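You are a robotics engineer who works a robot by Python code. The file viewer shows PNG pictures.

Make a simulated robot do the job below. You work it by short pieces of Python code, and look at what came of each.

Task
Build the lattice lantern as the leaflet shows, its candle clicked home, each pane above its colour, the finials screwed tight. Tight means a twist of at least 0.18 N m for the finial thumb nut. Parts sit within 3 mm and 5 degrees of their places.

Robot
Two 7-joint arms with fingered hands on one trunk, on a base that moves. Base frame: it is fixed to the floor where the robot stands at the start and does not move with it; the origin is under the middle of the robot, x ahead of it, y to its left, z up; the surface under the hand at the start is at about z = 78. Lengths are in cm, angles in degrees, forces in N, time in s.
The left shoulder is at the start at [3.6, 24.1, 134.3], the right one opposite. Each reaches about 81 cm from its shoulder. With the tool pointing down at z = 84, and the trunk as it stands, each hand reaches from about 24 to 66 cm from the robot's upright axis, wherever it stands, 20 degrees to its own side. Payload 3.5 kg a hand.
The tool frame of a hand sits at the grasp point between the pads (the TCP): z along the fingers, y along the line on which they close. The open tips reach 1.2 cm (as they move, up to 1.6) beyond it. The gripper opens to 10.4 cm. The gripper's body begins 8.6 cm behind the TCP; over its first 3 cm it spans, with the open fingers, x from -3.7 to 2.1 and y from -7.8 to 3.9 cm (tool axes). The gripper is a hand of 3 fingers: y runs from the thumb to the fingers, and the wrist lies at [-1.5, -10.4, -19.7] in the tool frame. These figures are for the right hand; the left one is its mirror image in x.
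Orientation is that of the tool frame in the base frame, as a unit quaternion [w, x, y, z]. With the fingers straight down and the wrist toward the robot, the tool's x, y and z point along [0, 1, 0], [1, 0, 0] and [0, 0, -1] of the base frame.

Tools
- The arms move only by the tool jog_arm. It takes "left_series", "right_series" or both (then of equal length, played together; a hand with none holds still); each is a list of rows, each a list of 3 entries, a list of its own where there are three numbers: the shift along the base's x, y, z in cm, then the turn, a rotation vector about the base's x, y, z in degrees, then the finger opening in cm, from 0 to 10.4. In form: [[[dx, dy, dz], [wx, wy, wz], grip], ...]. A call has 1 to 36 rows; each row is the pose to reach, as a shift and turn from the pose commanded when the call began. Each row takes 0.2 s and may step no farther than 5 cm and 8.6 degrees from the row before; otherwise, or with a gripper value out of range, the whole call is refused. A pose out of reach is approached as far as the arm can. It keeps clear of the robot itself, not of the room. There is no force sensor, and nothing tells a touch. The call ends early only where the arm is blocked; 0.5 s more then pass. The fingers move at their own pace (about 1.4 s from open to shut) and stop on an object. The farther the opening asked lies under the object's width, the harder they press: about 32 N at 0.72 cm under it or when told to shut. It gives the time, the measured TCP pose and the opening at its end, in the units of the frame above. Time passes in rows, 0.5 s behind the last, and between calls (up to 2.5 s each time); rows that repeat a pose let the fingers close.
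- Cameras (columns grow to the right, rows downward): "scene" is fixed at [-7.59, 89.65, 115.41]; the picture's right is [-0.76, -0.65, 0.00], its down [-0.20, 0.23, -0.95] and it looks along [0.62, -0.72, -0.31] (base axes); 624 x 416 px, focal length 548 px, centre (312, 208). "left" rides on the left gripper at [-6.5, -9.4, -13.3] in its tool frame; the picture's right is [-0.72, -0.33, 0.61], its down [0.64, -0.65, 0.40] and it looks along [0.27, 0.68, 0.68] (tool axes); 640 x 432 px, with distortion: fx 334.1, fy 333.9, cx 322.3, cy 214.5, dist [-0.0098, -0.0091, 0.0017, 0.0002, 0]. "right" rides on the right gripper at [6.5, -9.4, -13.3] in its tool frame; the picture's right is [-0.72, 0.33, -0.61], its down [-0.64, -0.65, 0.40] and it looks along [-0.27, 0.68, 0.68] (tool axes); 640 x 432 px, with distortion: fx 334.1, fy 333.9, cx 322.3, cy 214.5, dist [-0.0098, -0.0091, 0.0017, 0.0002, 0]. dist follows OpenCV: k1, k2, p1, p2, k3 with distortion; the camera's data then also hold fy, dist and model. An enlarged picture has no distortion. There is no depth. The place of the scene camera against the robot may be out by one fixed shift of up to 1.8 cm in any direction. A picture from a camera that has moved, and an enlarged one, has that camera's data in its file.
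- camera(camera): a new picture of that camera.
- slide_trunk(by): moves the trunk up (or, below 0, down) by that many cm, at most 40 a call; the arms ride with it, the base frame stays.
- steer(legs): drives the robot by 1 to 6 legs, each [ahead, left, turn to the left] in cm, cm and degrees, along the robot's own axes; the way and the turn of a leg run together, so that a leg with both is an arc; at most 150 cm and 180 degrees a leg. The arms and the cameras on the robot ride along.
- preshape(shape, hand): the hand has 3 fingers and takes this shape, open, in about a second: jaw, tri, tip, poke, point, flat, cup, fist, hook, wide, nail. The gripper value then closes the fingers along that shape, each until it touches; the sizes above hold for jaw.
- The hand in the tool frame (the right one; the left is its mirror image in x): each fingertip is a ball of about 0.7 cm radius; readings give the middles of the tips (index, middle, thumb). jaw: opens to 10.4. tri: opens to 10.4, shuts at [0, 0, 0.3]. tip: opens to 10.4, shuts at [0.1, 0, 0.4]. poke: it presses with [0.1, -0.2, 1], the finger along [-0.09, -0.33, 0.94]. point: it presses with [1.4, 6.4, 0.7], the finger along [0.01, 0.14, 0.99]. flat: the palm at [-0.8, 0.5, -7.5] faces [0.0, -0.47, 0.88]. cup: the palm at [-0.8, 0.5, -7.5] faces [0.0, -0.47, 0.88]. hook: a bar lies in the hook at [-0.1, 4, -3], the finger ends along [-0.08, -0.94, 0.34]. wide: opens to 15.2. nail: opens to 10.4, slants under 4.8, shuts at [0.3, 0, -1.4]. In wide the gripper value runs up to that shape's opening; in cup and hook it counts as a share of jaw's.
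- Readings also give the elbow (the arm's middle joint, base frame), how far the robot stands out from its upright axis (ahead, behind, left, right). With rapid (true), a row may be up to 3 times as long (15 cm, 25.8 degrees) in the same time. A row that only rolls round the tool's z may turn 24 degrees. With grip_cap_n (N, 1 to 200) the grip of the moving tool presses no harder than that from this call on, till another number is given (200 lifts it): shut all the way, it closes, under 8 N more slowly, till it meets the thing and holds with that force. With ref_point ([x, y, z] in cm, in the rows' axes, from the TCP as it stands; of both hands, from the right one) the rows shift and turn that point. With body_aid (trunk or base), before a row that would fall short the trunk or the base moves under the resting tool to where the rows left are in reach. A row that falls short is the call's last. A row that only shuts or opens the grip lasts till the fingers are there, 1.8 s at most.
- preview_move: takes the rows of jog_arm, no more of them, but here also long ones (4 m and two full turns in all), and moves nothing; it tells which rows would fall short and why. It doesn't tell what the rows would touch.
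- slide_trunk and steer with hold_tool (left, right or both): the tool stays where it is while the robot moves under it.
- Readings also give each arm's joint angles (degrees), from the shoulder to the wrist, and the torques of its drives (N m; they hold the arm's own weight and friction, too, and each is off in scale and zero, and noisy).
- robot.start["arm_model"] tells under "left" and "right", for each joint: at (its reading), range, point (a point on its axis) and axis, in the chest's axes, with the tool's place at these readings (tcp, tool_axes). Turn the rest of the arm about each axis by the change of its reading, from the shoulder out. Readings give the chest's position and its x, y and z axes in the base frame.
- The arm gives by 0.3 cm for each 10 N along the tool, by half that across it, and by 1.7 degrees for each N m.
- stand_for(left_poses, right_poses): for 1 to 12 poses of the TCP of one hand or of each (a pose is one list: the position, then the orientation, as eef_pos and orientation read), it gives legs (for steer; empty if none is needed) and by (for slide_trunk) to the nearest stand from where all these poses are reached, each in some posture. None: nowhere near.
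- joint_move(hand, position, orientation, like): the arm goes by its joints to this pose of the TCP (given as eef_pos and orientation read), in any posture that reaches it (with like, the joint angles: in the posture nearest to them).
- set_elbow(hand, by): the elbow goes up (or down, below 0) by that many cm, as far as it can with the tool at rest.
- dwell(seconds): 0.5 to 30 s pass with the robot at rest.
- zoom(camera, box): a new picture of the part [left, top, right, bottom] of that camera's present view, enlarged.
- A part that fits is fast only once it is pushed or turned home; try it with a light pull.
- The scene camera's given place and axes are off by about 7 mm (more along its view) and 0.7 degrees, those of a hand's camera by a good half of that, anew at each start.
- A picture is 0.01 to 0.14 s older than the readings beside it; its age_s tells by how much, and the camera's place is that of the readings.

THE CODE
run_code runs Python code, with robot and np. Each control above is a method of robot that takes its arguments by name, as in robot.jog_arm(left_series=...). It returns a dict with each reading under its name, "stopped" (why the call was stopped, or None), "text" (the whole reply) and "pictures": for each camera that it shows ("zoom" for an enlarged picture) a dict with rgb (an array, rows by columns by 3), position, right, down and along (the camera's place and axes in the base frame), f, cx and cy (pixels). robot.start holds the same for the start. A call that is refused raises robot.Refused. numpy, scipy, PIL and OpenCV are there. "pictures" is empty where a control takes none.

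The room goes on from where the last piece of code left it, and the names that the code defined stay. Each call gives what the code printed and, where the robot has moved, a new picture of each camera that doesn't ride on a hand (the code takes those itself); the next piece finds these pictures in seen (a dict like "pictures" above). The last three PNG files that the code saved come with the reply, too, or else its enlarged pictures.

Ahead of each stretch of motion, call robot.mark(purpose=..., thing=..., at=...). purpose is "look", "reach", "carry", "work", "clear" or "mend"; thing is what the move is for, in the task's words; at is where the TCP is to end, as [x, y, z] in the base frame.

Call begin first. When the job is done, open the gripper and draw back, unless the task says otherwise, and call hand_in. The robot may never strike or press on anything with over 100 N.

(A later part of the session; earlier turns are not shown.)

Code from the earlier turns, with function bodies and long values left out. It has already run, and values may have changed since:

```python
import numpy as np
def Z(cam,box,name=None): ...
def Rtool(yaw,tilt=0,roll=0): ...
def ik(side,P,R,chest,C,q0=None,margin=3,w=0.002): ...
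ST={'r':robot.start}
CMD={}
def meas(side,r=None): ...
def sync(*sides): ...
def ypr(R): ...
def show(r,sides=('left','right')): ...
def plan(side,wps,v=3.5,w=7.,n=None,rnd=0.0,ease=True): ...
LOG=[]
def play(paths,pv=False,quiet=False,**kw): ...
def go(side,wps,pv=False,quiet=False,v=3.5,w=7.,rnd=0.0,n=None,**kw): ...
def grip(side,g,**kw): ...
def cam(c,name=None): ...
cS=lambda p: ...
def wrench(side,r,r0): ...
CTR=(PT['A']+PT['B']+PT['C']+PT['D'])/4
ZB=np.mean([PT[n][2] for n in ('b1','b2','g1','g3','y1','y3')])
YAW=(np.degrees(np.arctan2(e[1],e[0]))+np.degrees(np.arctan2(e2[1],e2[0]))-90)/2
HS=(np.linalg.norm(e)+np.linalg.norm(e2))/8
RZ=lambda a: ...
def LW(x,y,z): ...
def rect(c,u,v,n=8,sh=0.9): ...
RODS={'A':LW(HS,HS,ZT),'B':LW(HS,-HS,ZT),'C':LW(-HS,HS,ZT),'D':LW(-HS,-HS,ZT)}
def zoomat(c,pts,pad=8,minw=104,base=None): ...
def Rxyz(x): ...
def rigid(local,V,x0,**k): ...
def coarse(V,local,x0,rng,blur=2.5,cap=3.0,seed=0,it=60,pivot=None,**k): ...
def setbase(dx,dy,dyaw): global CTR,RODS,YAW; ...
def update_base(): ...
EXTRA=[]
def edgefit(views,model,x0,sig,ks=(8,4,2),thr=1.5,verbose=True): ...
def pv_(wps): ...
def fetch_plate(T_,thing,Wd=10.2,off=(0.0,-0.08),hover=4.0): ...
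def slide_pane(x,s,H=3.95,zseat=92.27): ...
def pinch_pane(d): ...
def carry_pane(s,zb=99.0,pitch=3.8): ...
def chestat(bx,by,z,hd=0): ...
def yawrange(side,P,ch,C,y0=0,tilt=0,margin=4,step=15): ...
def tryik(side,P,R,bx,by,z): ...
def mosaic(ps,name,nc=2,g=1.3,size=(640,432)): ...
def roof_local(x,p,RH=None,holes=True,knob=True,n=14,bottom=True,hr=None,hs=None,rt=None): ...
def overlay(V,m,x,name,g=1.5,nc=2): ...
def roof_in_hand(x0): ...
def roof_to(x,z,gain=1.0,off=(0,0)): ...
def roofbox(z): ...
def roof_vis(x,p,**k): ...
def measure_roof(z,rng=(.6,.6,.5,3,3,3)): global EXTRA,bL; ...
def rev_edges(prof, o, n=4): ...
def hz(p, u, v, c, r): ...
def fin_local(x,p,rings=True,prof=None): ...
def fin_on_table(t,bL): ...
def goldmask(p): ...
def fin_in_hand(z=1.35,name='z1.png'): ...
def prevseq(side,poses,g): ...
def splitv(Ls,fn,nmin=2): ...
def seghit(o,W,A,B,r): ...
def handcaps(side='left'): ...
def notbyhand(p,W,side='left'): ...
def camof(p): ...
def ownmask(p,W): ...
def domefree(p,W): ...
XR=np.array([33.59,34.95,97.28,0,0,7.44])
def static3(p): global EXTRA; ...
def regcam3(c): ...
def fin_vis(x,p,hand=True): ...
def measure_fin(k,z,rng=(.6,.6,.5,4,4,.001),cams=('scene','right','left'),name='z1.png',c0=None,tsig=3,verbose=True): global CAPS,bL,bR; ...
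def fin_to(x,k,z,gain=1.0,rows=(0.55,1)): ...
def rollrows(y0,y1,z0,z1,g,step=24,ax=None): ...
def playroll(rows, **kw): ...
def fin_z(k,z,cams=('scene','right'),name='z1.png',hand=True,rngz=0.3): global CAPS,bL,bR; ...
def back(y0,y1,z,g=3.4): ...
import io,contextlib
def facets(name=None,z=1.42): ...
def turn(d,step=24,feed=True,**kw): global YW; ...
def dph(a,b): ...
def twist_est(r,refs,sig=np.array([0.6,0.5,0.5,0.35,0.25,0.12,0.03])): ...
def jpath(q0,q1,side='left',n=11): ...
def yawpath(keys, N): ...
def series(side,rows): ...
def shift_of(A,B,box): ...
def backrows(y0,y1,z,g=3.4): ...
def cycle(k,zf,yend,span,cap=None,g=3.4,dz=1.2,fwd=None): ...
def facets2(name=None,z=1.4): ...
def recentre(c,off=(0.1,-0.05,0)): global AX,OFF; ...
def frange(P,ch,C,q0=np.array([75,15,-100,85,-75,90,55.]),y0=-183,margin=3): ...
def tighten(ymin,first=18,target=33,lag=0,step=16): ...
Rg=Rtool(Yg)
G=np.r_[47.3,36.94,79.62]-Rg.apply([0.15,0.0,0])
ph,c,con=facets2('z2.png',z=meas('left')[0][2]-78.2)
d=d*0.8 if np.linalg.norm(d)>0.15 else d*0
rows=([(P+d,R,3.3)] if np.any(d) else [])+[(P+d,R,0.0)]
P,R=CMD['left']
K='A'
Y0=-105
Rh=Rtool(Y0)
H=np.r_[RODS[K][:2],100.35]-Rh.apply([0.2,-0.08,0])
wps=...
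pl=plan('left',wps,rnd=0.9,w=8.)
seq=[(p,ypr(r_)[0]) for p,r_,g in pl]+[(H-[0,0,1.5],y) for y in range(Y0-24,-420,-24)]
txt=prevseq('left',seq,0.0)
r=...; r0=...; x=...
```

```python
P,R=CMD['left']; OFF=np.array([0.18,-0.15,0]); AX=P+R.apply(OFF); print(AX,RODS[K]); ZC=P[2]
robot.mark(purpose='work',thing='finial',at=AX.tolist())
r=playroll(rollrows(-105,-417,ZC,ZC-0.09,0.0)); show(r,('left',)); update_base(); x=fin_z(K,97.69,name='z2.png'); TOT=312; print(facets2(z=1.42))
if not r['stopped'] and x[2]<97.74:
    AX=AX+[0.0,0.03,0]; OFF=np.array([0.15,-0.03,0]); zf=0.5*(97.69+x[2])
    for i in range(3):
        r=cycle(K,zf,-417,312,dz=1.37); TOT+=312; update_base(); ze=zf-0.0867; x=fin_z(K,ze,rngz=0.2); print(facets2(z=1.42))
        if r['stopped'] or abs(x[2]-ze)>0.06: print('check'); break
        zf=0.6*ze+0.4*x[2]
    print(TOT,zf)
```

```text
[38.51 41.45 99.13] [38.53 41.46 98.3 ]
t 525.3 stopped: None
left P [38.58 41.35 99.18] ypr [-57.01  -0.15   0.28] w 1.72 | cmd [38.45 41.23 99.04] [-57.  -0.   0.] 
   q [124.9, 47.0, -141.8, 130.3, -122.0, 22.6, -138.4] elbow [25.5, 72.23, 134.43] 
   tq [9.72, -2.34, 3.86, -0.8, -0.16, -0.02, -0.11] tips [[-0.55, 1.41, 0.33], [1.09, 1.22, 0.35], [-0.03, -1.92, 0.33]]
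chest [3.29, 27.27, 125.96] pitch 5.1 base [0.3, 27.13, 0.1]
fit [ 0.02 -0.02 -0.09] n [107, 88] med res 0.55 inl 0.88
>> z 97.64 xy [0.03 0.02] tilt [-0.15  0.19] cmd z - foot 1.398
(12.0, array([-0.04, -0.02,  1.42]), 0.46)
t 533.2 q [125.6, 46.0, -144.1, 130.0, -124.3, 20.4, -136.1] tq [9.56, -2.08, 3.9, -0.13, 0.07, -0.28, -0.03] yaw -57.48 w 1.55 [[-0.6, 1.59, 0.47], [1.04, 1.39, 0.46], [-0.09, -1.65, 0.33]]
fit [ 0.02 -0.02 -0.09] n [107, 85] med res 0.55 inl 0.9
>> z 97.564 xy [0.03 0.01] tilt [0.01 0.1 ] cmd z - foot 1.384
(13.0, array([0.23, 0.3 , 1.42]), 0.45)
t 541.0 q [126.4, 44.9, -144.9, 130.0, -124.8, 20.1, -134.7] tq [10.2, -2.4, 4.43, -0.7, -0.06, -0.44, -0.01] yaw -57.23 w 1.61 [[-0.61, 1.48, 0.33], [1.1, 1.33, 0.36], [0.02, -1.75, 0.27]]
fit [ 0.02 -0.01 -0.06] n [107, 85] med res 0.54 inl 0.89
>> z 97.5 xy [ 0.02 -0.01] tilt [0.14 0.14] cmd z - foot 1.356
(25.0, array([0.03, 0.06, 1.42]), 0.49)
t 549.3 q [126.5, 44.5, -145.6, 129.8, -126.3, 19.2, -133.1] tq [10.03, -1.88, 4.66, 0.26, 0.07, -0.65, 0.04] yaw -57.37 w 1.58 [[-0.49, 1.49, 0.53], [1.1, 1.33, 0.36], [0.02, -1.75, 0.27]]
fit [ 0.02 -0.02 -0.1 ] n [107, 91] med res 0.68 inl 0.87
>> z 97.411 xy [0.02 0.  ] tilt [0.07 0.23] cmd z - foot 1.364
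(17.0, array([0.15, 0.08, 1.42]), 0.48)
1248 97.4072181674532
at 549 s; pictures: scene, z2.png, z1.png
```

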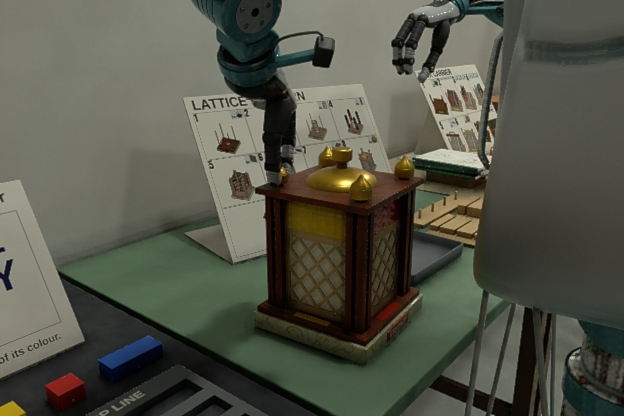

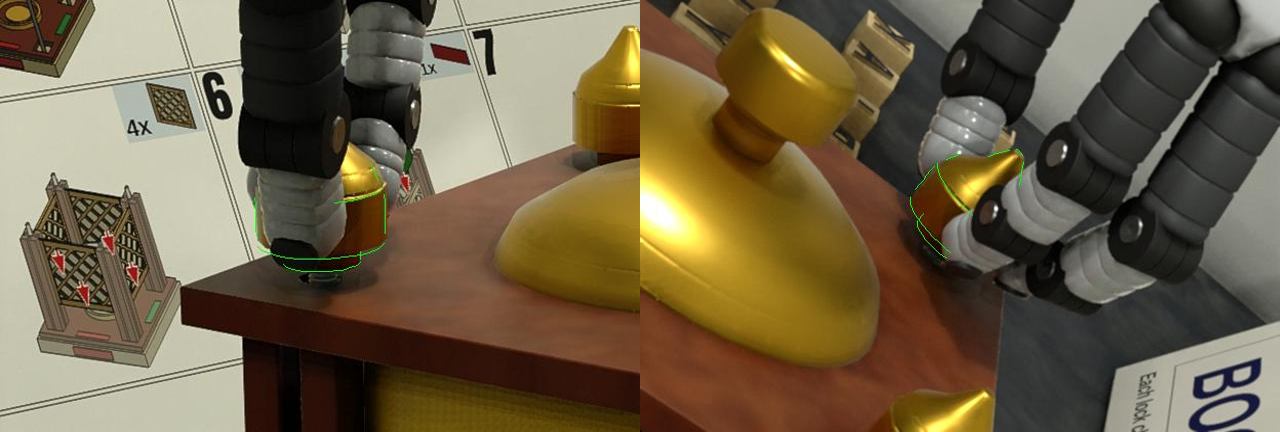

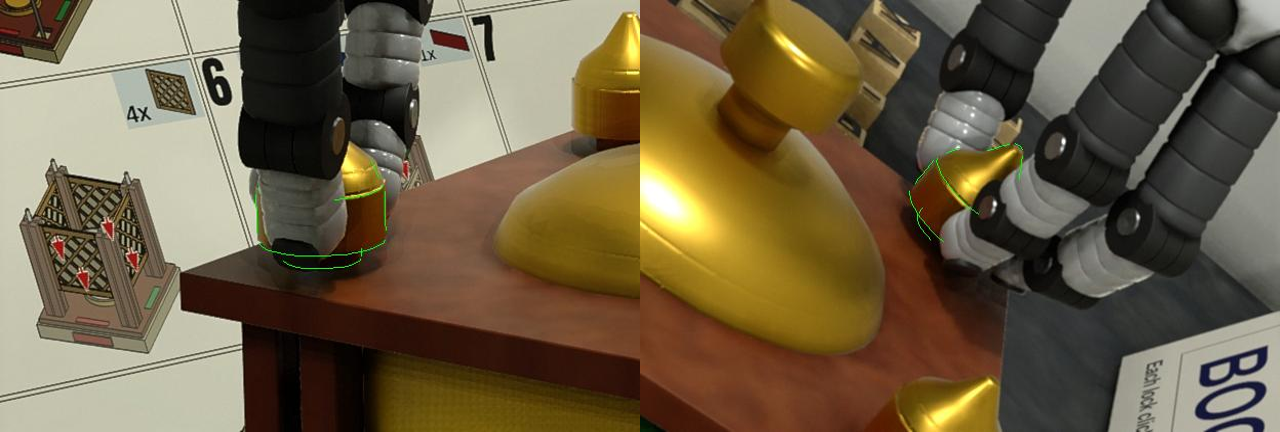

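```python
r=cycle(K,zf,-417,312,dz=1.35,fwd=192); TOT+=192; YW=-297; update_base(); x=fin_z(K,97.37,rngz=0.2,name='z2.png')
rl=ST['r']; r=grip('left',3.2,quiet=True); twist_est(rl,[r]); ph,c,con=facets2(); print('world phase',(ph+YW)%30,c,con)
Pn,Rn=recentre(c,off=(-0.15,0.0,0)); print(AX)
r=playroll([(Pn,Rn,2.6),(Pn,Rn,0.0),(Pn,Rn,0.0)],grip_cap_n=32); print(r['left_width'],r['left_fingertips'])
lag,tot=tighten(-417,target=34)
```

```text
t 556.5 q [109.9, 15.8, -120.5, 120.3, -100.1, 95.9, -14.7] tq [12.53, 0.26, 4.55, -0.45, -0.46, 0.54, 0.08] yaw 62.82 w 1.79 [[-0.53, 1.43, 0.42], [1.16, 1.41, 0.29], [0.02, -1.75, 0.27]]
fit [ 0.02 -0.01 -0.07] n [107, 89] med res 0.56 inl 0.91
>> z 97.4 xy [ 0.05 -0.01] tilt [0.09 0.34] cmd z - foot 1.304
dt [ 0.28  0.56 -0.32  0.24 -0.24 -0.02  0.06] F [ 0.4  0.2 -0.5] twist (cw) -0.04 +- 0.07
world phase 14.0 [ 0.34 -0.1   1.4 ] 0.47
[38.31 41.5  98.7 ]
2.19 [[-0.62, 2.08, 0.42], [1.11, 1.04, 0.44], [0.0, -2.17, 0.25]]
start phase 11.0 [-0.3  -0.13  1.4 ] 0.48
yaw -315 lag -2.0 turned 20.0 | con 0.53 centre [-0.43 -0.06] thumb x 0.01 w 1.56 gives 0.18 j7 -0.01 lantern 7.12
yaw -331 lag -2.0 turned 36.0 | con 0.54 centre [-0.36  0.05] thumb x 0.01 w 1.56 gives 0.07 j7 0.08 lantern 7.12
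yaw -347 lag -2.0 turned 52.0 | con 0.52 centre [-0.33  0.2 ] thumb x 0.1 w 1.56 gives -0.09 j7 0.12 lantern 7.12
yaw -363 lag 2.0 turned 64.0 | con 0.49 centre [-0.37  0.27] thumb x 0.41 w 1.29 gives 0.08 j7 0.19 lantern 7.12
yaw -379 lag -1.0 turned 83.0 | con 0.15 centre [-0.41  0.18] thumb x -0.47 w 1.39 gives -0.28 j7 0.34 lantern 6.86
yaw -395 lag -8.0 turned 106.0 | con 0.05 centre [-0.2   0.35] thumb x 0.37 w 0.35 gives -0.23 j7 -0.08 lantern 7.13
yaw -411 lag -15.0 turned 129.0 | con 0.18 centre [ 0.04 -0.38] thumb x 0.18 w 0.0 gives -0.36 j7 -0.16 lantern 7.47
yaw -417 lag -7.0 turned 127.0 | con 0.18 centre [-0.08 -0.49] thumb x 0.18 w 0.0 gives -0.12 j7 -0.12 lantern 7.77
at 568 s; pictures: scene, z2.png, z1.png
```

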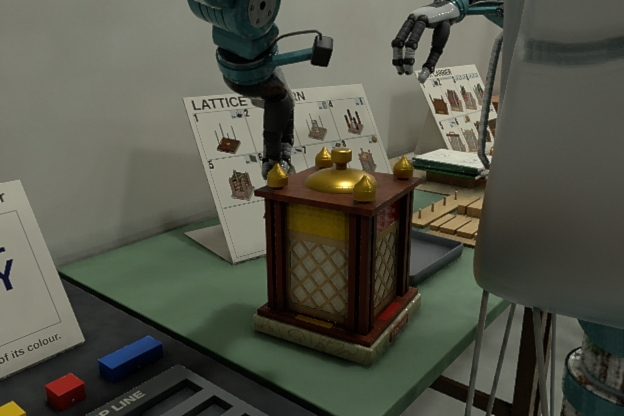

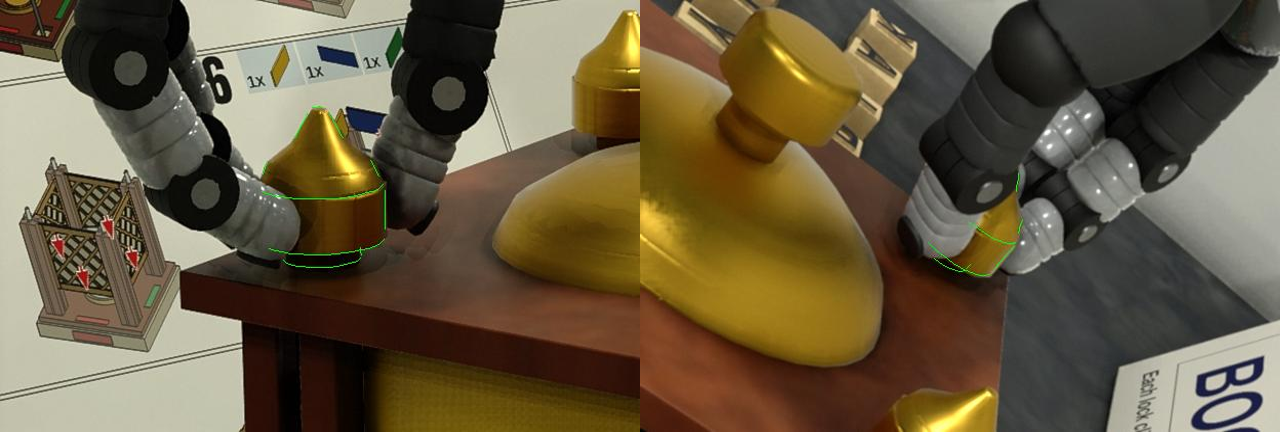

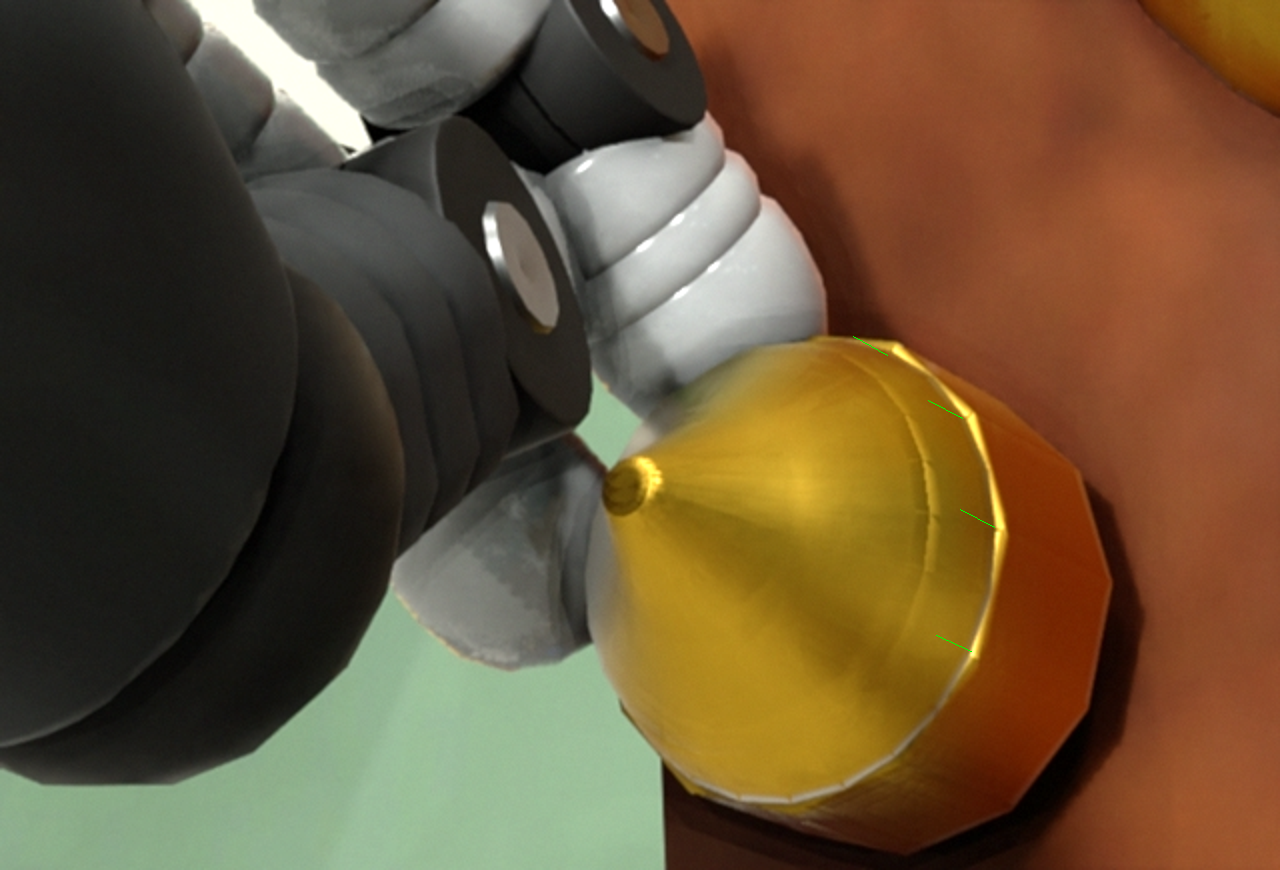

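```python
show(ST['r'],('left',))
def base_local(x,p):
    global EXTRA
    o=Rxyz(x).inv().apply(np.asarray(p['position'])-np.asarray(x[:3])); Ls=[]
    for k in range(4):
        q=RZ(90*k)
        if o@q.apply([1,0,0])>9:
            Ls+=rect(q.apply([7.08,0,ZB-97.3]),q.apply([0.475,0,0]),q.apply([0,2.5,0]),8,0.8)
    return Ls+roof_local(x,p,knob=False,holes=False,n=20)
V=[cS(Z('scene',[235,140,440,277])),cS(Z('scene',[235,235,440,372]))]
x0=np.array([33.5,35,97.29,0,0,9.0]); xb=coarse(V,base_local,x0,(1.5,1.5,.01,.01,.01,7),blur=2.0)
m=rigid(base_local,V,xb); xb=edgefit(V,m,xb,[.5,.5,.01,.01,.01,2],ks=(4,2),thr=1.0); overlay(V,m,xb,'z1.png'); print(xb,'old roof',XR,CTR,YAW)
```

```text
t 568.4 stopped: None
left P [38.89 41.42 99.  ] ypr [-57.12   0.24   0.41] w 0.0 | cmd [38.44 41.59 98.7 ] [-57.  -0.   0.] 
   q [112.2, 54.5, -126.7, 129.6, -116.2, 31.6, -150.5] elbow [24.57, 74.28, 130.02] 
   tq [8.8, -0.69, 2.97, 0.71, 0.52, 0.73, -0.12] tips [[-0.6, 0.55, 0.15], [1.22, 0.13, 0.23], [0.18, 1.26, -0.58]]
chest [3.23, 27.08, 126.16] pitch 5.0 base [0.3, 27.12, 0.0]
coarse [33.33 35.47 97.28 -0.01  0.   10.2 ] 0.85
fit [33.36 35.34 97.25 -0.01 -0.   10.15] n [117, 64] med res 0.71 inl 0.78
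[33.36 35.34 97.25 -0.01 -0.   10.15] old roof [33.63 34.98 97.28  0.    0.    7.02] [33.55 35.08 98.3 ] 7.76552958380069
at 568 s; pictures: z1.png
```

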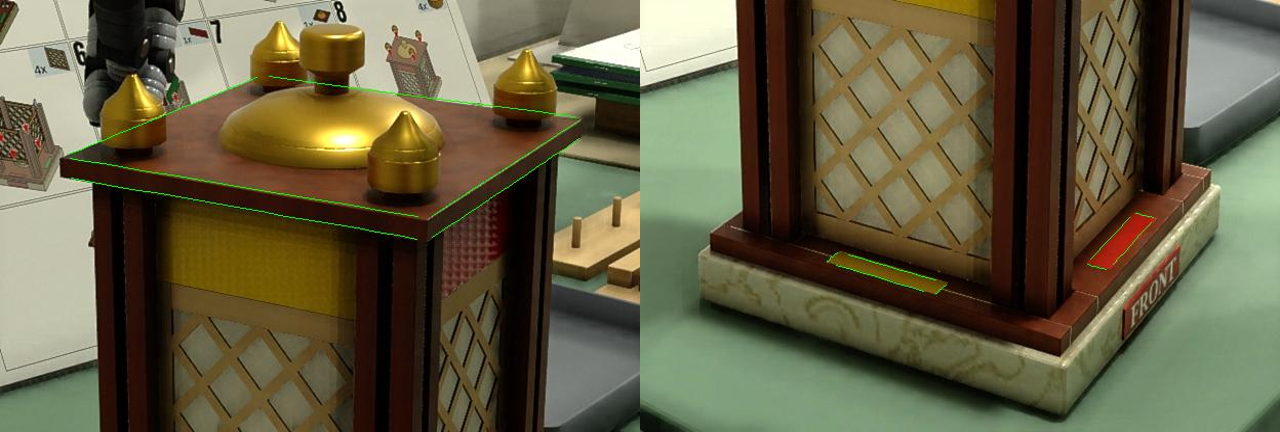

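```python
P,R=CMD['left']; robot.mark(purpose='mend',thing='finial',at=[38.0,42.0,102.2])
d=np.array([0.95,-0.35,0.25])
keys=[(0,P+d+[0,0,1.6],-417,0),(1,P+d+[0,0,3.3],-415,0),(2,P+d*0.7+[0,0,3.4],-400,3.6),(8,[38.1,41.9,102.2],-261,3.6)]
pl=[(P+d*0.6,R,0.0),(P+d,R,0.0),(P+d+[0,0,1.6],R,0.0)]+yawpath(keys,8); ser=series('left',pl); print(np.diff([0]+[s[1][2] for s in ser]).round(1),[round(s[2],1) for s in ser])
r=playroll(pl,rapid=True,grip_cap_n=10); YW=-261; show(r,('left',))
V=[cS(Z('scene',[235,140,440,277])),cS(Z('scene',[235,235,440,372]))]
m=rigid(base_local,V,xb); xb=edgefit(V,m,xb,[.5,.5,.01,.01,.01,2],ks=(8,4,2),thr=1.0)
setbase(xb[0]-0.07-CTR[0],xb[1]-CTR[1],xb[5]-YAW); update_base(); update_base(); print(CTR,YAW,RODS)
XR=np.array([CTR[0]+0.12,CTR[1],97.28,0,0,YAW-0.1]); CAPS=handcaps(); FINS=['A','B','C','D']
m=lambda x,p:[x[:3]+Rxyz(x).apply(L) for L in roof_local(XR,p,knob=False,holes=False,n=20)]
wS=zoomat('scene',[LW(a,b,z) for a in (-8,8) for b in (-8,8) for z in (93,101)]); XR=edgefit([wS],m,XR,[.2,.2,.002,.01,.01,.5],ks=(4,2),thr=1.0)
FINS=['B','C','D']; x,V=measure_fin('A',97.38,rng=(.3,.3,.2,2,2,.001),cams=('scene','right'),tsig=1)
```

```text
[ 0.   0.   0.   4.9 13.9 21.4 23.2 23.2 23.2 23.2 23.2] [0.0, 0.0, 0.0, 0.0, 3.6, 3.6, 3.6, 3.6, 3.6, 3.6, 3.6]
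t 571.2 stopped: None
left P [ 38.31  42.06 102.22] ypr [98.95 -0.12 -0.11] w 3.6 | cmd [ 38.1  41.9 102.2] [99. -0.  0.] 
   q [112.6, 15.0, -116.9, 108.2, -76.1, 100.9, 5.2] elbow [34.42, 56.89, 133.82] 
   tq [13.05, 0.49, 5.0, -0.85, -0.11, 0.6, -0.01] tips [[-0.65, 2.49, 0.46], [1.15, 2.52, 0.46], [-0.03, -2.63, 0.28]]
chest [3.25, 27.26, 126.15] pitch 5.0 base [0.3, 27.13, 0.1]
fit [33.39 35.32 97.24 -0.02 -0.   10.25] n [116, 64] med res 0.55 inl 0.86
fit [ 0.01  0.05 -0.11] n [107, 86] med res 0.52 inl 0.88
base moved [-0.01  0.07 -0.08] now [33.31 35.38 98.3 ] 10.18
fit [ 0.02 -0.02 -0.02] n [107, 83] med res 0.58 inl 0.88
[33.31 35.38 98.3 ] 10.176540683349847 {'A': array([37.98, 42.1 , 98.3 ]), 'B': array([40.03, 30.71, 98.3 ]), 'C': array([26.6 , 40.05, 98.3 ]), 'D': array([28.64, 28.67, 98.3 ])}
fit [33.29 35.52 97.28  0.   -0.   10.04] n [114] med res 0.42 inl 0.94
fit [-0.01  0.02  0.    0.   -0.   -0.  ] n [128] med res 0.49 inl 0.98
fit [ 0.03 -0.16 -0.1  -0.02  0.25 -0.08] n [174] med res 0.28 inl 0.94
coarse [37.95 42.03 97.32 -1.96 -0.06  0.  ] 0.71
fit [37.99 42.04 97.38 -0.91 -0.8   0.  ] n [87, 94] med res 0.51 inl 0.73
>> foot-rod [0.006, -0.057, -0.919] z 97.38 tilt [-0.91 -0.8 ] in cmd tool [0.09 0.16 4.82]
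at 571 s; pictures: scene, z1.png
```

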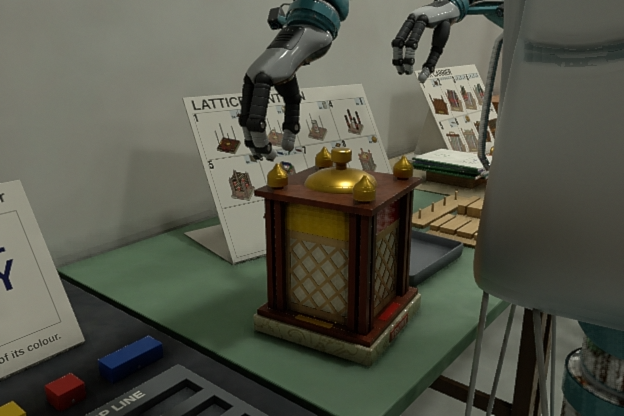

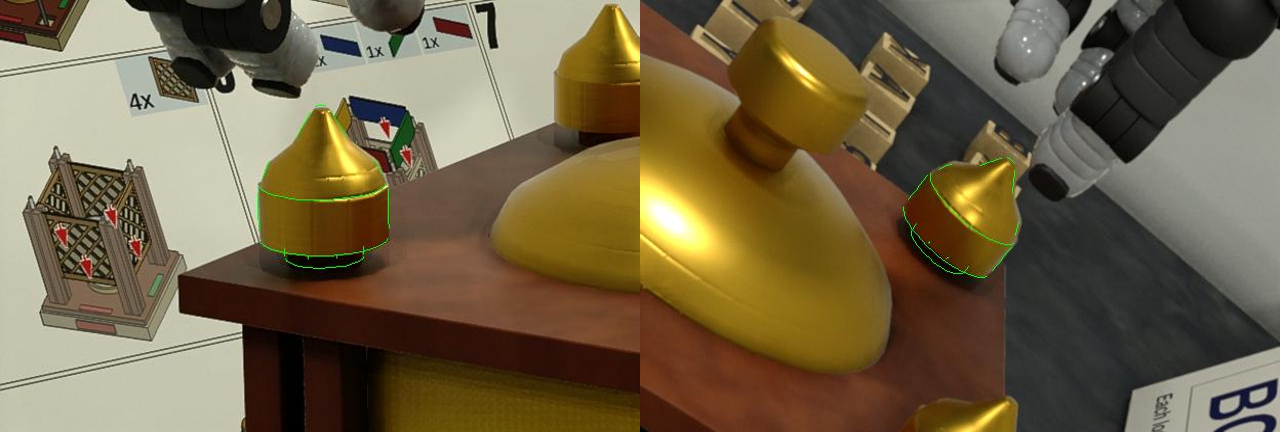

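```python
R=CMD['left'][1]; G=np.r_[x[0]-0.05,x[1]-0.05,97.38+1.35]-R.apply([0.08,0,0])
robot.mark(purpose='work',thing='finial',at=G.tolist())
r=go('left',[(G,R,3.3,1.4)]); ph,c,con=facets2('z2.png',z=meas('left')[0][2]-97.38); print('world phase',(ph+YW)%30,c,con)
```

```text
t 572.4 stopped: None
left P [38.17 41.93 98.8 ] ypr [99.06 -0.01 -0.11] w 3.39 | cmd [38.02 42.   98.73] [99. -0.  0.] 
   q [108.3, 13.6, -119.3, 106.7, -79.8, 98.2, 6.4] elbow [34.74, 56.01, 131.49] 
   tq [12.69, 0.64, 5.07, -0.81, -0.07, 0.52, 0.07] tips [[-0.62, 2.3, 0.42], [1.1, 2.4, 0.44], [0.05, -2.4, 0.26]]
chest [3.26, 27.27, 126.15] pitch 5.0 base [0.3, 27.13, 0.1]
world phase 5.0 [0.19 0.08 1.42] 0.43
at 572 s; pictures: scene, z2.png
```

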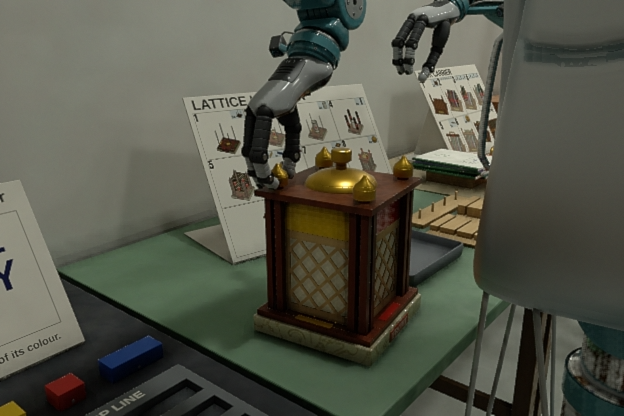

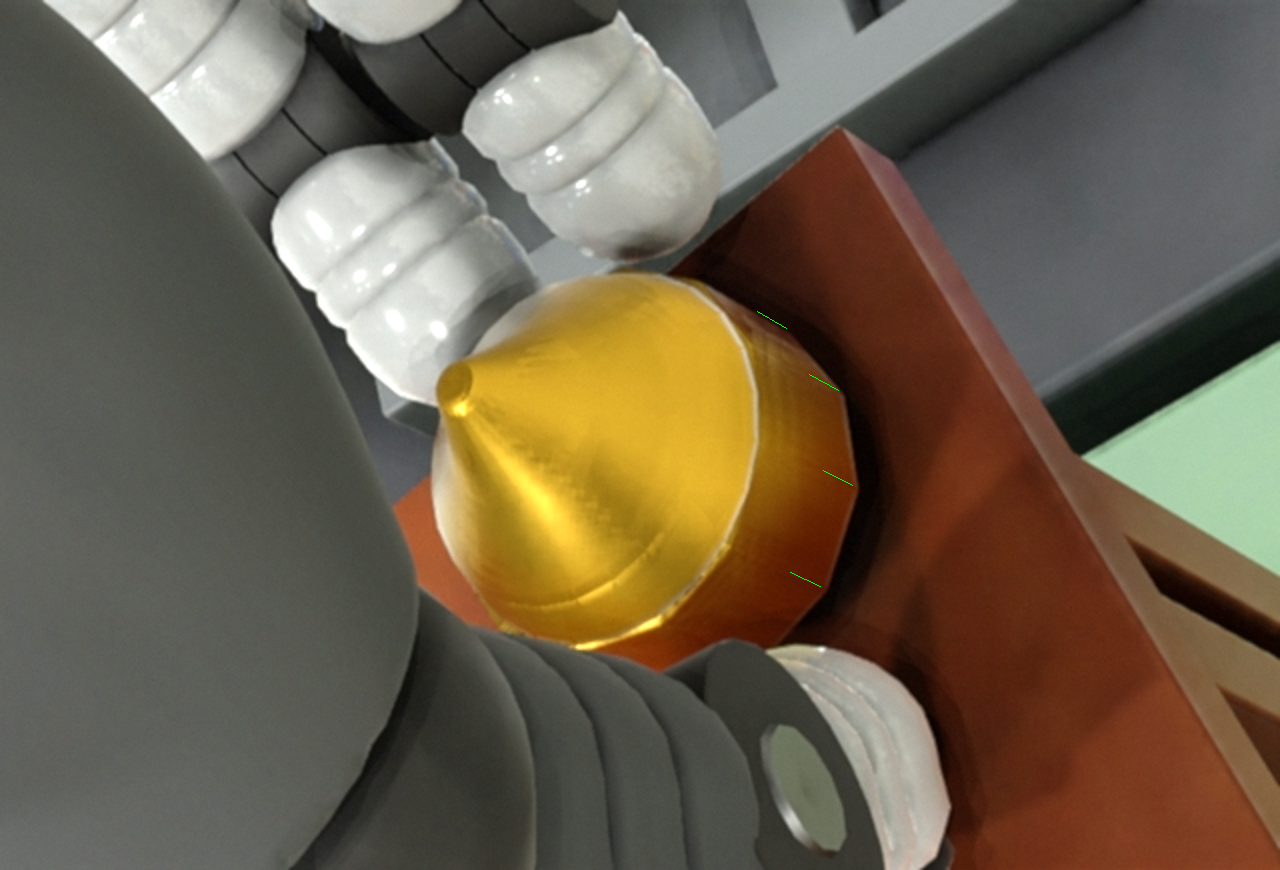

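```python
def tighten(ymin,first=18,target=33,lag=0,step=16):
    c0=YAW; ph0,c,con=facets2(); tot=0; d=first; print('start phase',ph0,c,con)
    if abs(c[0])>0.28: print('off centre'); return 0,0
    while YW-d>=ymin-0.01:
        with contextlib.redirect_stdout(io.StringIO()):
            r=turn(d,step=24 if d>=24 else 8.5,feed=False); update_base()
        ph,c,con=facets2('z1.png'); lo=15-d/2; dl=(ph-ph0+lo)%30-lo; ph0=ph; lag+=dl; tot+=d-dl; T=np.array(r['left_fingertips'])
        gv=(ypr(meas('left')[1])[0]-YW+180)%360-180
        print('yaw',YW,'lag',lag,'turned',tot,'| con',con,'centre',c[:2],'thumb x',T[2,0],'mid y',T[1,1],'w',r['left_width'],'gives',round(gv,2),'j7',r['left_joint torques'][6],'lantern',round(YAW,2))
        if r['stopped'] or abs(YAW-c0)>0.4: print('lantern turned / stop'); break
        if c[0]-T[2,0]<-0.33 or c[0]-T[2,0]>0.85 or r['left_width']<1.15 or con<0.2: print('grip wandering'); break
        if lag>=target: break
        d=step
        if 6<=YW-ymin<d: d=YW-ymin
    return lag,tot
Pn,Rn=recentre(c,off=(0.08,0.03,0)); print(AX)
r=playroll([(Pn,Rn,2.6),(Pn,Rn,0.0),(Pn,Rn,0.0)],grip_cap_n=29); print(r['left_width'],r['left_fingertips'])
lag,tot=tighten(-417,target=34)
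```

```text
[37.82 42.05 98.73]
1.82 [[-0.76, 1.42, 0.41], [1.08, 1.55, 0.32], [-0.04, -1.55, 0.28]]
start phase 25.0 [ 0.08 -0.14  1.4 ] 0.35
yaw -279 lag 11.0 turned 7.0 | con 0.27 centre [ 0.03 -0.08] thumb x -0.43 mid y 1.38 w 1.44 gives 0.28 j7 -0.05 lantern 10.18
yaw -295 lag 11.0 turned 23.0 | con 0.09 centre [0.25 0.57] thumb x -0.4 mid y 1.36 w 1.41 gives -0.41 j7 -0.32 lantern 10.0
grip wandering
at 576 s; pictures: scene, z1.png
```

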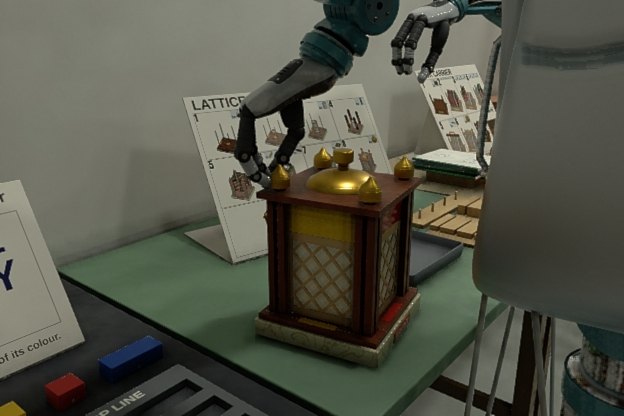

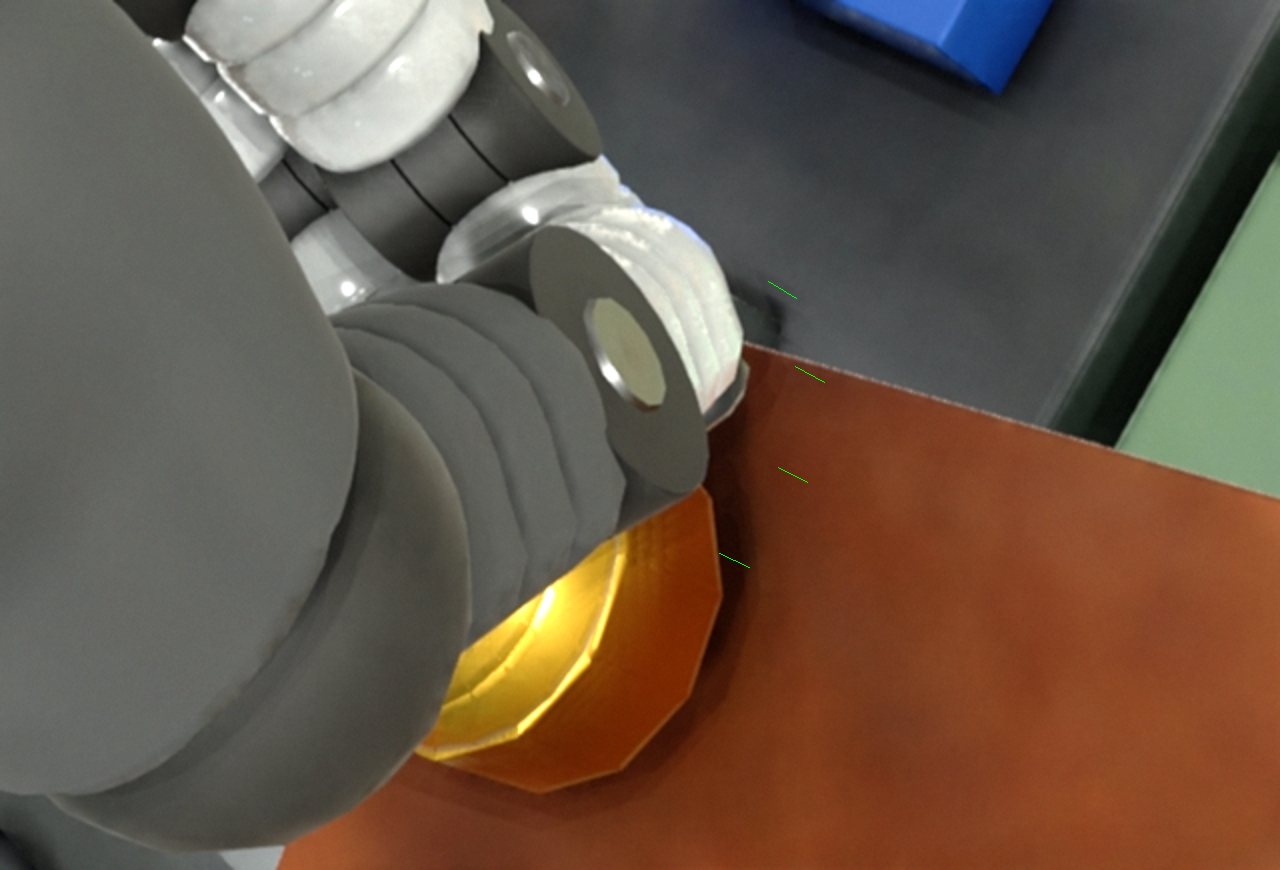

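```python
V=[cS(Z('scene',[235,140,440,277])),cS(Z('scene',[235,235,440,372]))]
x0=np.array([33.0,35,97.29,0,0,13.0]); xb=coarse(V,base_local,x0,(2,2,.3,2,2,7),blur=2.0)
m=rigid(base_local,V,xb); xb=edgefit(V,m,xb,[.5,.5,.3,1,1,2],ks=(4,2),thr=1.0); overlay(V,m,xb,'z1.png'); print(xb,CTR,YAW)
bR=cam('right'); bL=cam('left'); c=xb[:3]+RZ(xb[5]).apply([HS,HS,1.5]); pts=[c+[a,a,h] for a in (-2.5,2.5) for h in (-2,3)]
mosaic([zoomat('scene',pts),zoomat('right',pts,base=bR),zoomat('left',pts,base=bL),bL],'z2.png',g=1.5); print(c,CMD['left'][1].inv().apply(c-CMD['left'][0]))
```

```text
coarse [33.17 35.23 97.05  0.18 -0.03 13.02] 0.84
fit [32.95 35.49 97.21 -0.13 -0.38 13.03] n [118, 64] med res 0.39 inl 0.93
[32.95 35.49 97.21 -0.13 -0.38 13.03] [33.3  35.32 98.3 ] 10.001993394447156
[37.28 42.42 98.71] [0.72 0.14 0.02]
at 576 s; pictures: z1.png, z2.png
```

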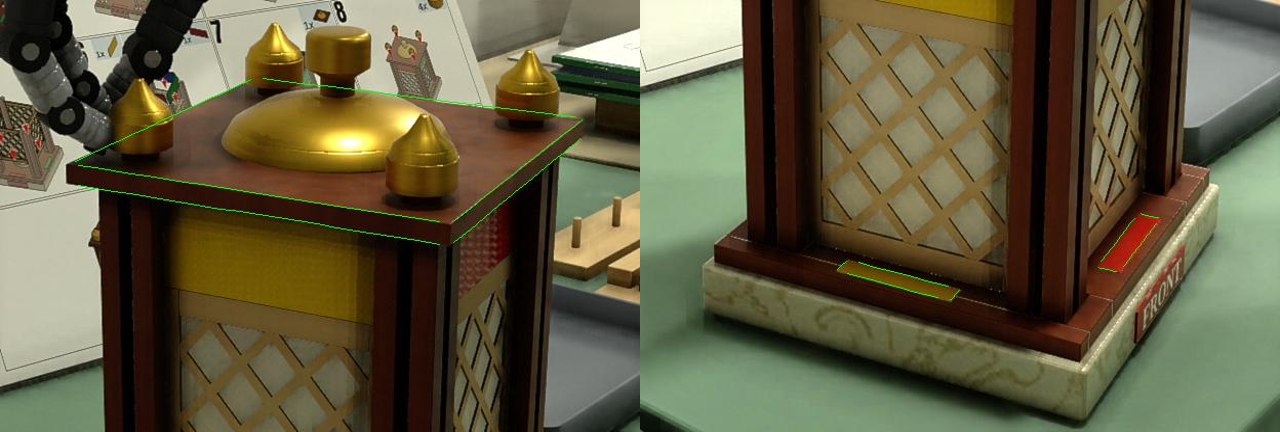

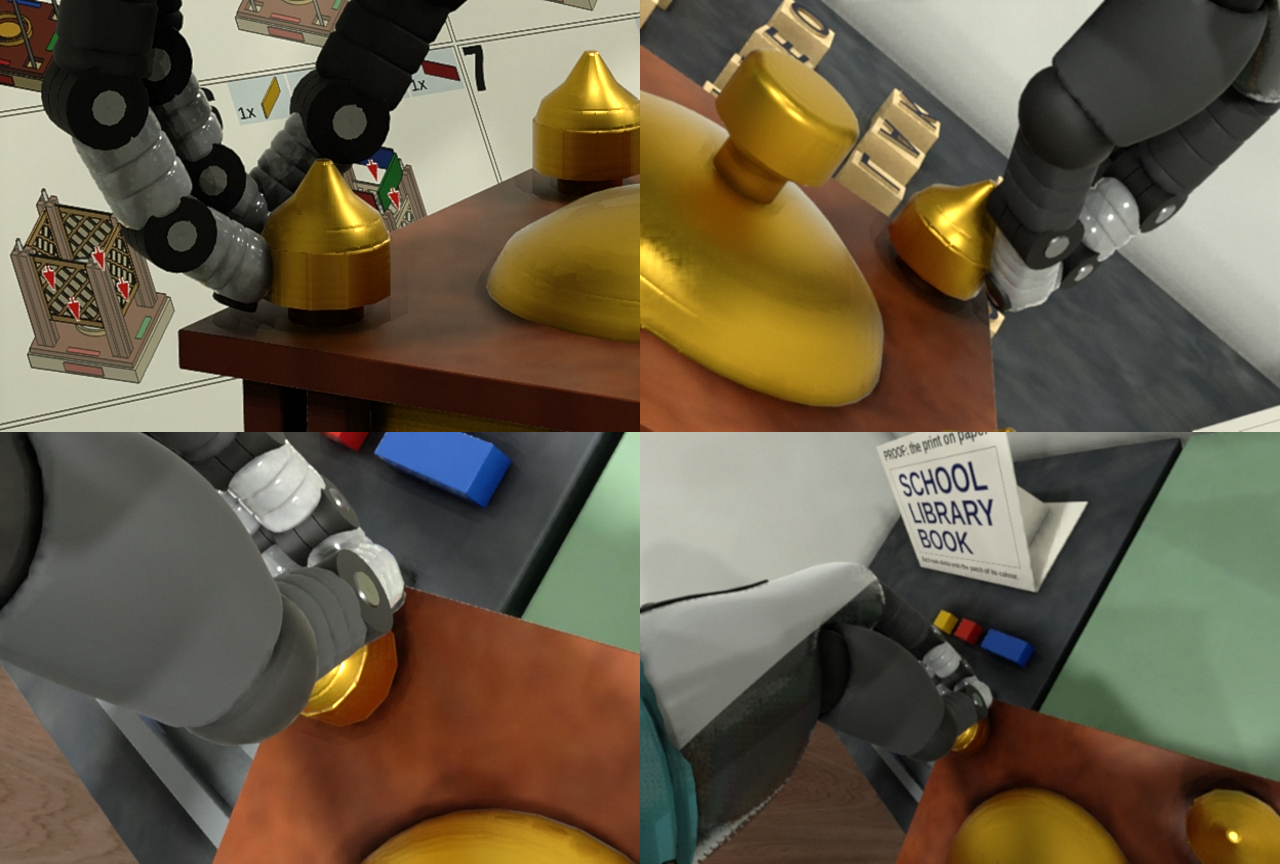

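```python
P,R=CMD['left']; robot.mark(purpose='mend',thing='finial',at=[37.3,42.3,102.2])
d=np.array([1.0,0.35,0.2])
keys=[(0,P+d+[0,0,1.7],-295,0),(1,P+d+[0,0,3.4],-297,0),(2,P+d*0.6+[0,0,3.5],-305,3.6),(5,[37.35,42.2,102.2],-333,3.6)]
pl=[(P+d*0.6,R,0.0),(P+d,R,0.0),(P+d+[0,0,1.7],R,0.0)]+yawpath(keys,5); ser=series('left',pl); print(np.diff([0]+[s[1][2] for s in ser]).round(1),[round(s[2],1) for s in ser])
r=playroll(pl,rapid=True,grip_cap_n=10); YW=-333; show(r,('left',))
def relocate(x0):
    global XR,CAPS,FINS
    V=[cS(Z('scene',[235,140,440,277])),cS(Z('scene',[235,235,440,372]))]
    xb=coarse(V,base_local,np.array([x0[0],x0[1],97.26,0,0,x0[2]]),(.8,.8,.01,.01,.01,2),blur=2.0)
    m=rigid(base_local,V,xb); xb=edgefit(V,m,xb,[.5,.5,.01,.01,.01,2],ks=(4,2),thr=1.0)
    setbase(xb[0]-0.05-CTR[0],xb[1]-CTR[1],xb[5]-YAW); update_base(); update_base(); print(CTR,YAW,RODS)
    XR=np.array([CTR[0]+0.05,CTR[1]+0.05,97.28,0,0,YAW-0.1]); CAPS=handcaps()
    m=lambda x,p:[x[:3]+Rxyz(x).apply(L) for L in roof_local(XR,p,knob=False,holes=False,n=20)]
    wS=zoomat('scene',[LW(a,b,z) for a in (-8,8) for b in (-8,8) for z in (93,101)]); XR=edgefit([wS],m,XR,[.2,.2,.002,.01,.01,.5],ks=(4,2),thr=1.0)
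relocate([33.0,35.3,13.0]); x,V=measure_fin('A',97.38,rng=(.3,.3,.2,2,2,.001),cams=('scene','right'),tsig=1)
```

```text
[ 0.   0.   0.  -3.3 -7.  -9.  -9.3 -9.3] [0.0, 0.0, 0.0, 0.0, 3.6, 3.6, 3.6, 3.6]
t 578.8 stopped: None
left P [ 37.31  42.27 102.31] ypr [26.91 -0.    0.  ] w 3.54 | cmd [ 37.35  42.2  102.2 ] [27. -0.  0.] 
   q [120.9, 25.2, -125.6, 139.0, -117.4, 85.2, -37.5] elbow [30.95, 61.93, 137.23] 
   tq [10.43, -0.26, 4.43, -0.78, -0.38, 0.44, 0.03] tips [[-0.66, 2.53, 0.41], [1.06, 2.49, 0.34], [0.05, -2.66, 0.3]]
chest [3.25, 27.31, 126.52] pitch 4.9 base [0.3, 27.13, 0.1]
coarse [32.94 35.62 97.25 -0.    0.   13.15] 0.83
fit [32.97 35.63 97.24 -0.01 -0.   13.23] n [118, 64] med res 0.53 inl 0.88
fit [-0.01  0.04 -0.19] n [108, 87] med res 0.51 inl 0.86
base moved [-0.03  0.06 -0.16] now [32.89 35.69 98.3 ] 13.08
fit [ 0.02 -0.02 -0.03] n [108, 87] med res 0.52 inl 0.87
[32.89 35.69 98.3 ] 13.075327695619034 {'A': array([37.21, 42.63, 98.3 ]), 'B': array([39.83, 31.37, 98.3 ]), 'C': array([25.95, 40.02, 98.3 ]), 'D': array([28.56, 28.75, 98.3 ])}
fit [32.87 35.83 97.28  0.   -0.   13.1 ] n [118] med res 0.29 inl 0.87
fit [-0.01  0.02  0.01  0.   -0.01 -0.  ] n [127] med res 0.31 inl 0.94
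fit [ 0.01 -0.08 -0.02  0.11  0.14 -0.06] n [213] med res 0.25 inl 0.94
coarse [37.17 42.56 97.31 -1.65  0.65  0.  ] 0.68
fit [37.23 42.57 97.38 -1.11 -0.86  0.  ] n [86, 97] med res 0.71 inl 0.71
>> foot-rod [0.022, -0.06, -0.923] z 97.376 tilt [-1.11 -0.86] in cmd tool [0.38 0.07 4.82]
at 579 s; pictures: scene, z1.png
```

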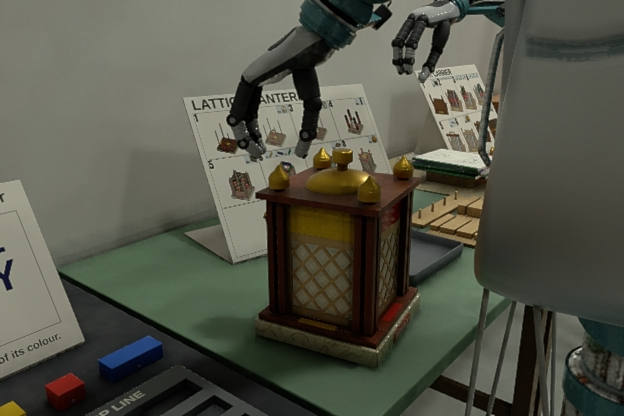

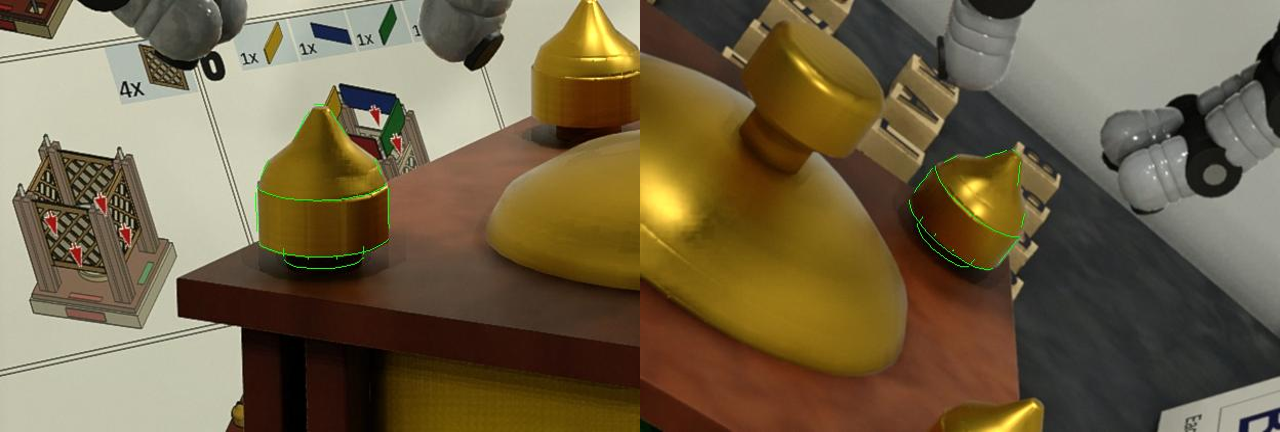

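```python
R=CMD['left'][1]; G=np.r_[x[0],x[1],97.38+1.35]-R.apply([0.05,0,0])
print(prevseq('left',[(G,27-d) for d in range(0,90,12)],3.3))
for dz in (0,8):
    ch_,C_=chestat(0.3,27.13,126.3+dz); q=np.array(ST['r']['left_joint angles'])
    for y in range(-333,-420,-21):
        q,e=ik('left',G,Rtool(y),ch_,C_,q,margin=1); print(dz,y,q.round(),round(e,2))
```

```text
every row is in reach
left fingertips at the last pose, as now bent (base frame): [[38.2, 40.2, 98.4], [39.6, 41.1, 98.4], [35.9, 44.8, 98.5]]
0 -333 [ 116.   24. -130.  139. -124.   85.  -34.] 0.0
0 -354 [ 120.   31. -137.  143. -139.   74.  -50.] 0.1
0 -375 [ 125.   38. -144.  143. -149.   56.  -68.] 0.27
0 -396 [ 126.   47. -146.  140. -149.   39.  -95.] 0.0
0 -417 [ 127.   50. -146.  133. -126.   22. -137.] 0.0
8 -333 [ 102.   20. -137.  128. -136.   82.  -31.] 0.0
8 -354 [ 106.   24. -144.  132. -151.   70.  -42.] 0.0
8 -375 [ 104.   36. -143.  133. -163.   58.  -66.] 0.0
8 -396 [ 103.   46. -141.  129. -163.   39.  -92.] 0.0
8 -417 [ 108.   45. -146.  123. -155.   18. -115.] 0.0
at 579 s; pictures: scene
```

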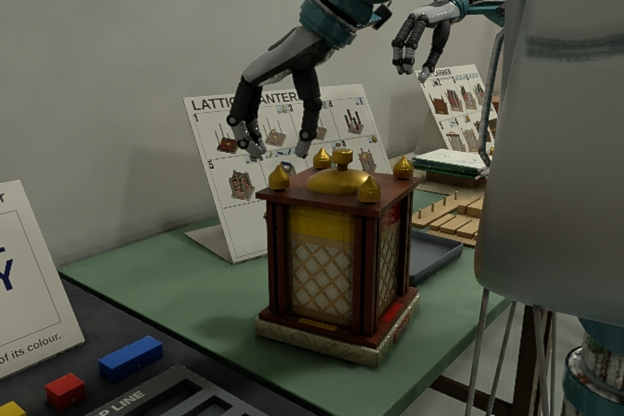

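```python
for bx,by in ((-4,27.1),(-7,27.1)):
    ch_,C_=chestat(bx,by,126.4); q=np.array(ST['r']['left_joint angles']); prevq=None
    for y in range(-321,-420,-16):
        q,e=ik('left',G,Rtool(y),ch_,C_,q,margin=1); print(bx,y,q.round(),round(e,2))
```

```text
-4 -321 [ 114.   22. -127.  127. -116.   85.  -34.] 0.0
-4 -337 [ 117.   26. -131.  132. -126.   78.  -44.] 0.0
-4 -353 [ 120.   31. -136.  135. -136.   68.  -56.] 0.0
-4 -369 [ 123.   36. -141.  135. -143.   56.  -69.] 0.0
-4 -385 [ 126.   39. -146.  133. -147.   41.  -82.] 0.0
-4 -401 [ 126.   44. -146.  129. -140.   27. -107.] 0.0
-4 -417 [ 126.   45. -146.  124. -111.   16. -150.] 0.0
-7 -321 [ 114.   22. -127.  120. -116.   83.  -39.] 0.0
-7 -337 [ 117.   27. -131.  125. -125.   75.  -50.] 0.0
-7 -353 [ 119.   31. -135.  128. -134.   65.  -61.] 0.0
-7 -369 [ 122.   36. -139.  129. -140.   52.  -74.] 0.0
-7 -385 [ 125.   38. -145.  127. -142.   36.  -88.] 0.0
-7 -401 [ 126.   41. -146.  122. -134.   23. -112.] 0.0
-7 -417 [ 124.   42. -145.  117.  -94.   14. -166.] 0.01
at 579 s; pictures: none, as the robot has not moved
```

```python
r=robot.steer(legs=[[-4.5,0,0]],hold_tool='left'); ST['r']=r; LOG.append(r); sync(); show(r,('left',))
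x,V=measure_fin('A',97.38,rng=(.3,.3,.2,2,2,.001),cams=('scene','right'),tsig=1,name='z2.png')
P,R=meas('left'); ph,c,con=facets2('z1.png',z=P[2]-97.38); print(c,con,R.inv().apply(x[:3]-P))
```

```text
t 580.7 stopped: None
left P [ 37.41  42.28 102.15] ypr [26.82 -0.    0.  ] w 3.54 | cmd [ 37.41  42.28 102.15] [26.82 -0.    0.  ] 
   q [120.2, 26.3, -126.2, 130.2, -117.7, 81.0, -46.0] elbow [26.92, 62.93, 136.66] 
   tq [11.89, -0.15, 4.89, -0.73, -0.51, 0.41, 0.04] tips [[-0.66, 2.53, 0.41], [1.06, 2.49, 0.34], [0.05, -2.66, 0.3]]
chest [-1.37, 27.15, 126.47] pitch 4.9 base [-4.03, 27.3, -0.0]
fit [-0.01  0.02  0.    0.   -0.01 -0.  ] n [126] med res 0.33 inl 0.94
fit [ 0.03 -0.09 -0.1   0.13  0.14 -0.07] n [222] med res 0.31 inl 0.95
coarse [37.2  42.62 97.32 -0.29 -0.46 -0.  ] 0.7
fit [37.22 42.6  97.38 -0.65 -0.85 -0.  ] n [84, 90] med res 0.53 inl 0.7
>> foot-rod [0.007, -0.029, -0.92] z 97.378 tilt [-0.65 -0.85] in cmd tool [ 0.37 -0.02  4.77]
[ 0.32 -0.04  4.77] 0.5 [ 0.37 -0.02  4.77]
at 581 s; pictures: scene, z2.png, z1.png
```

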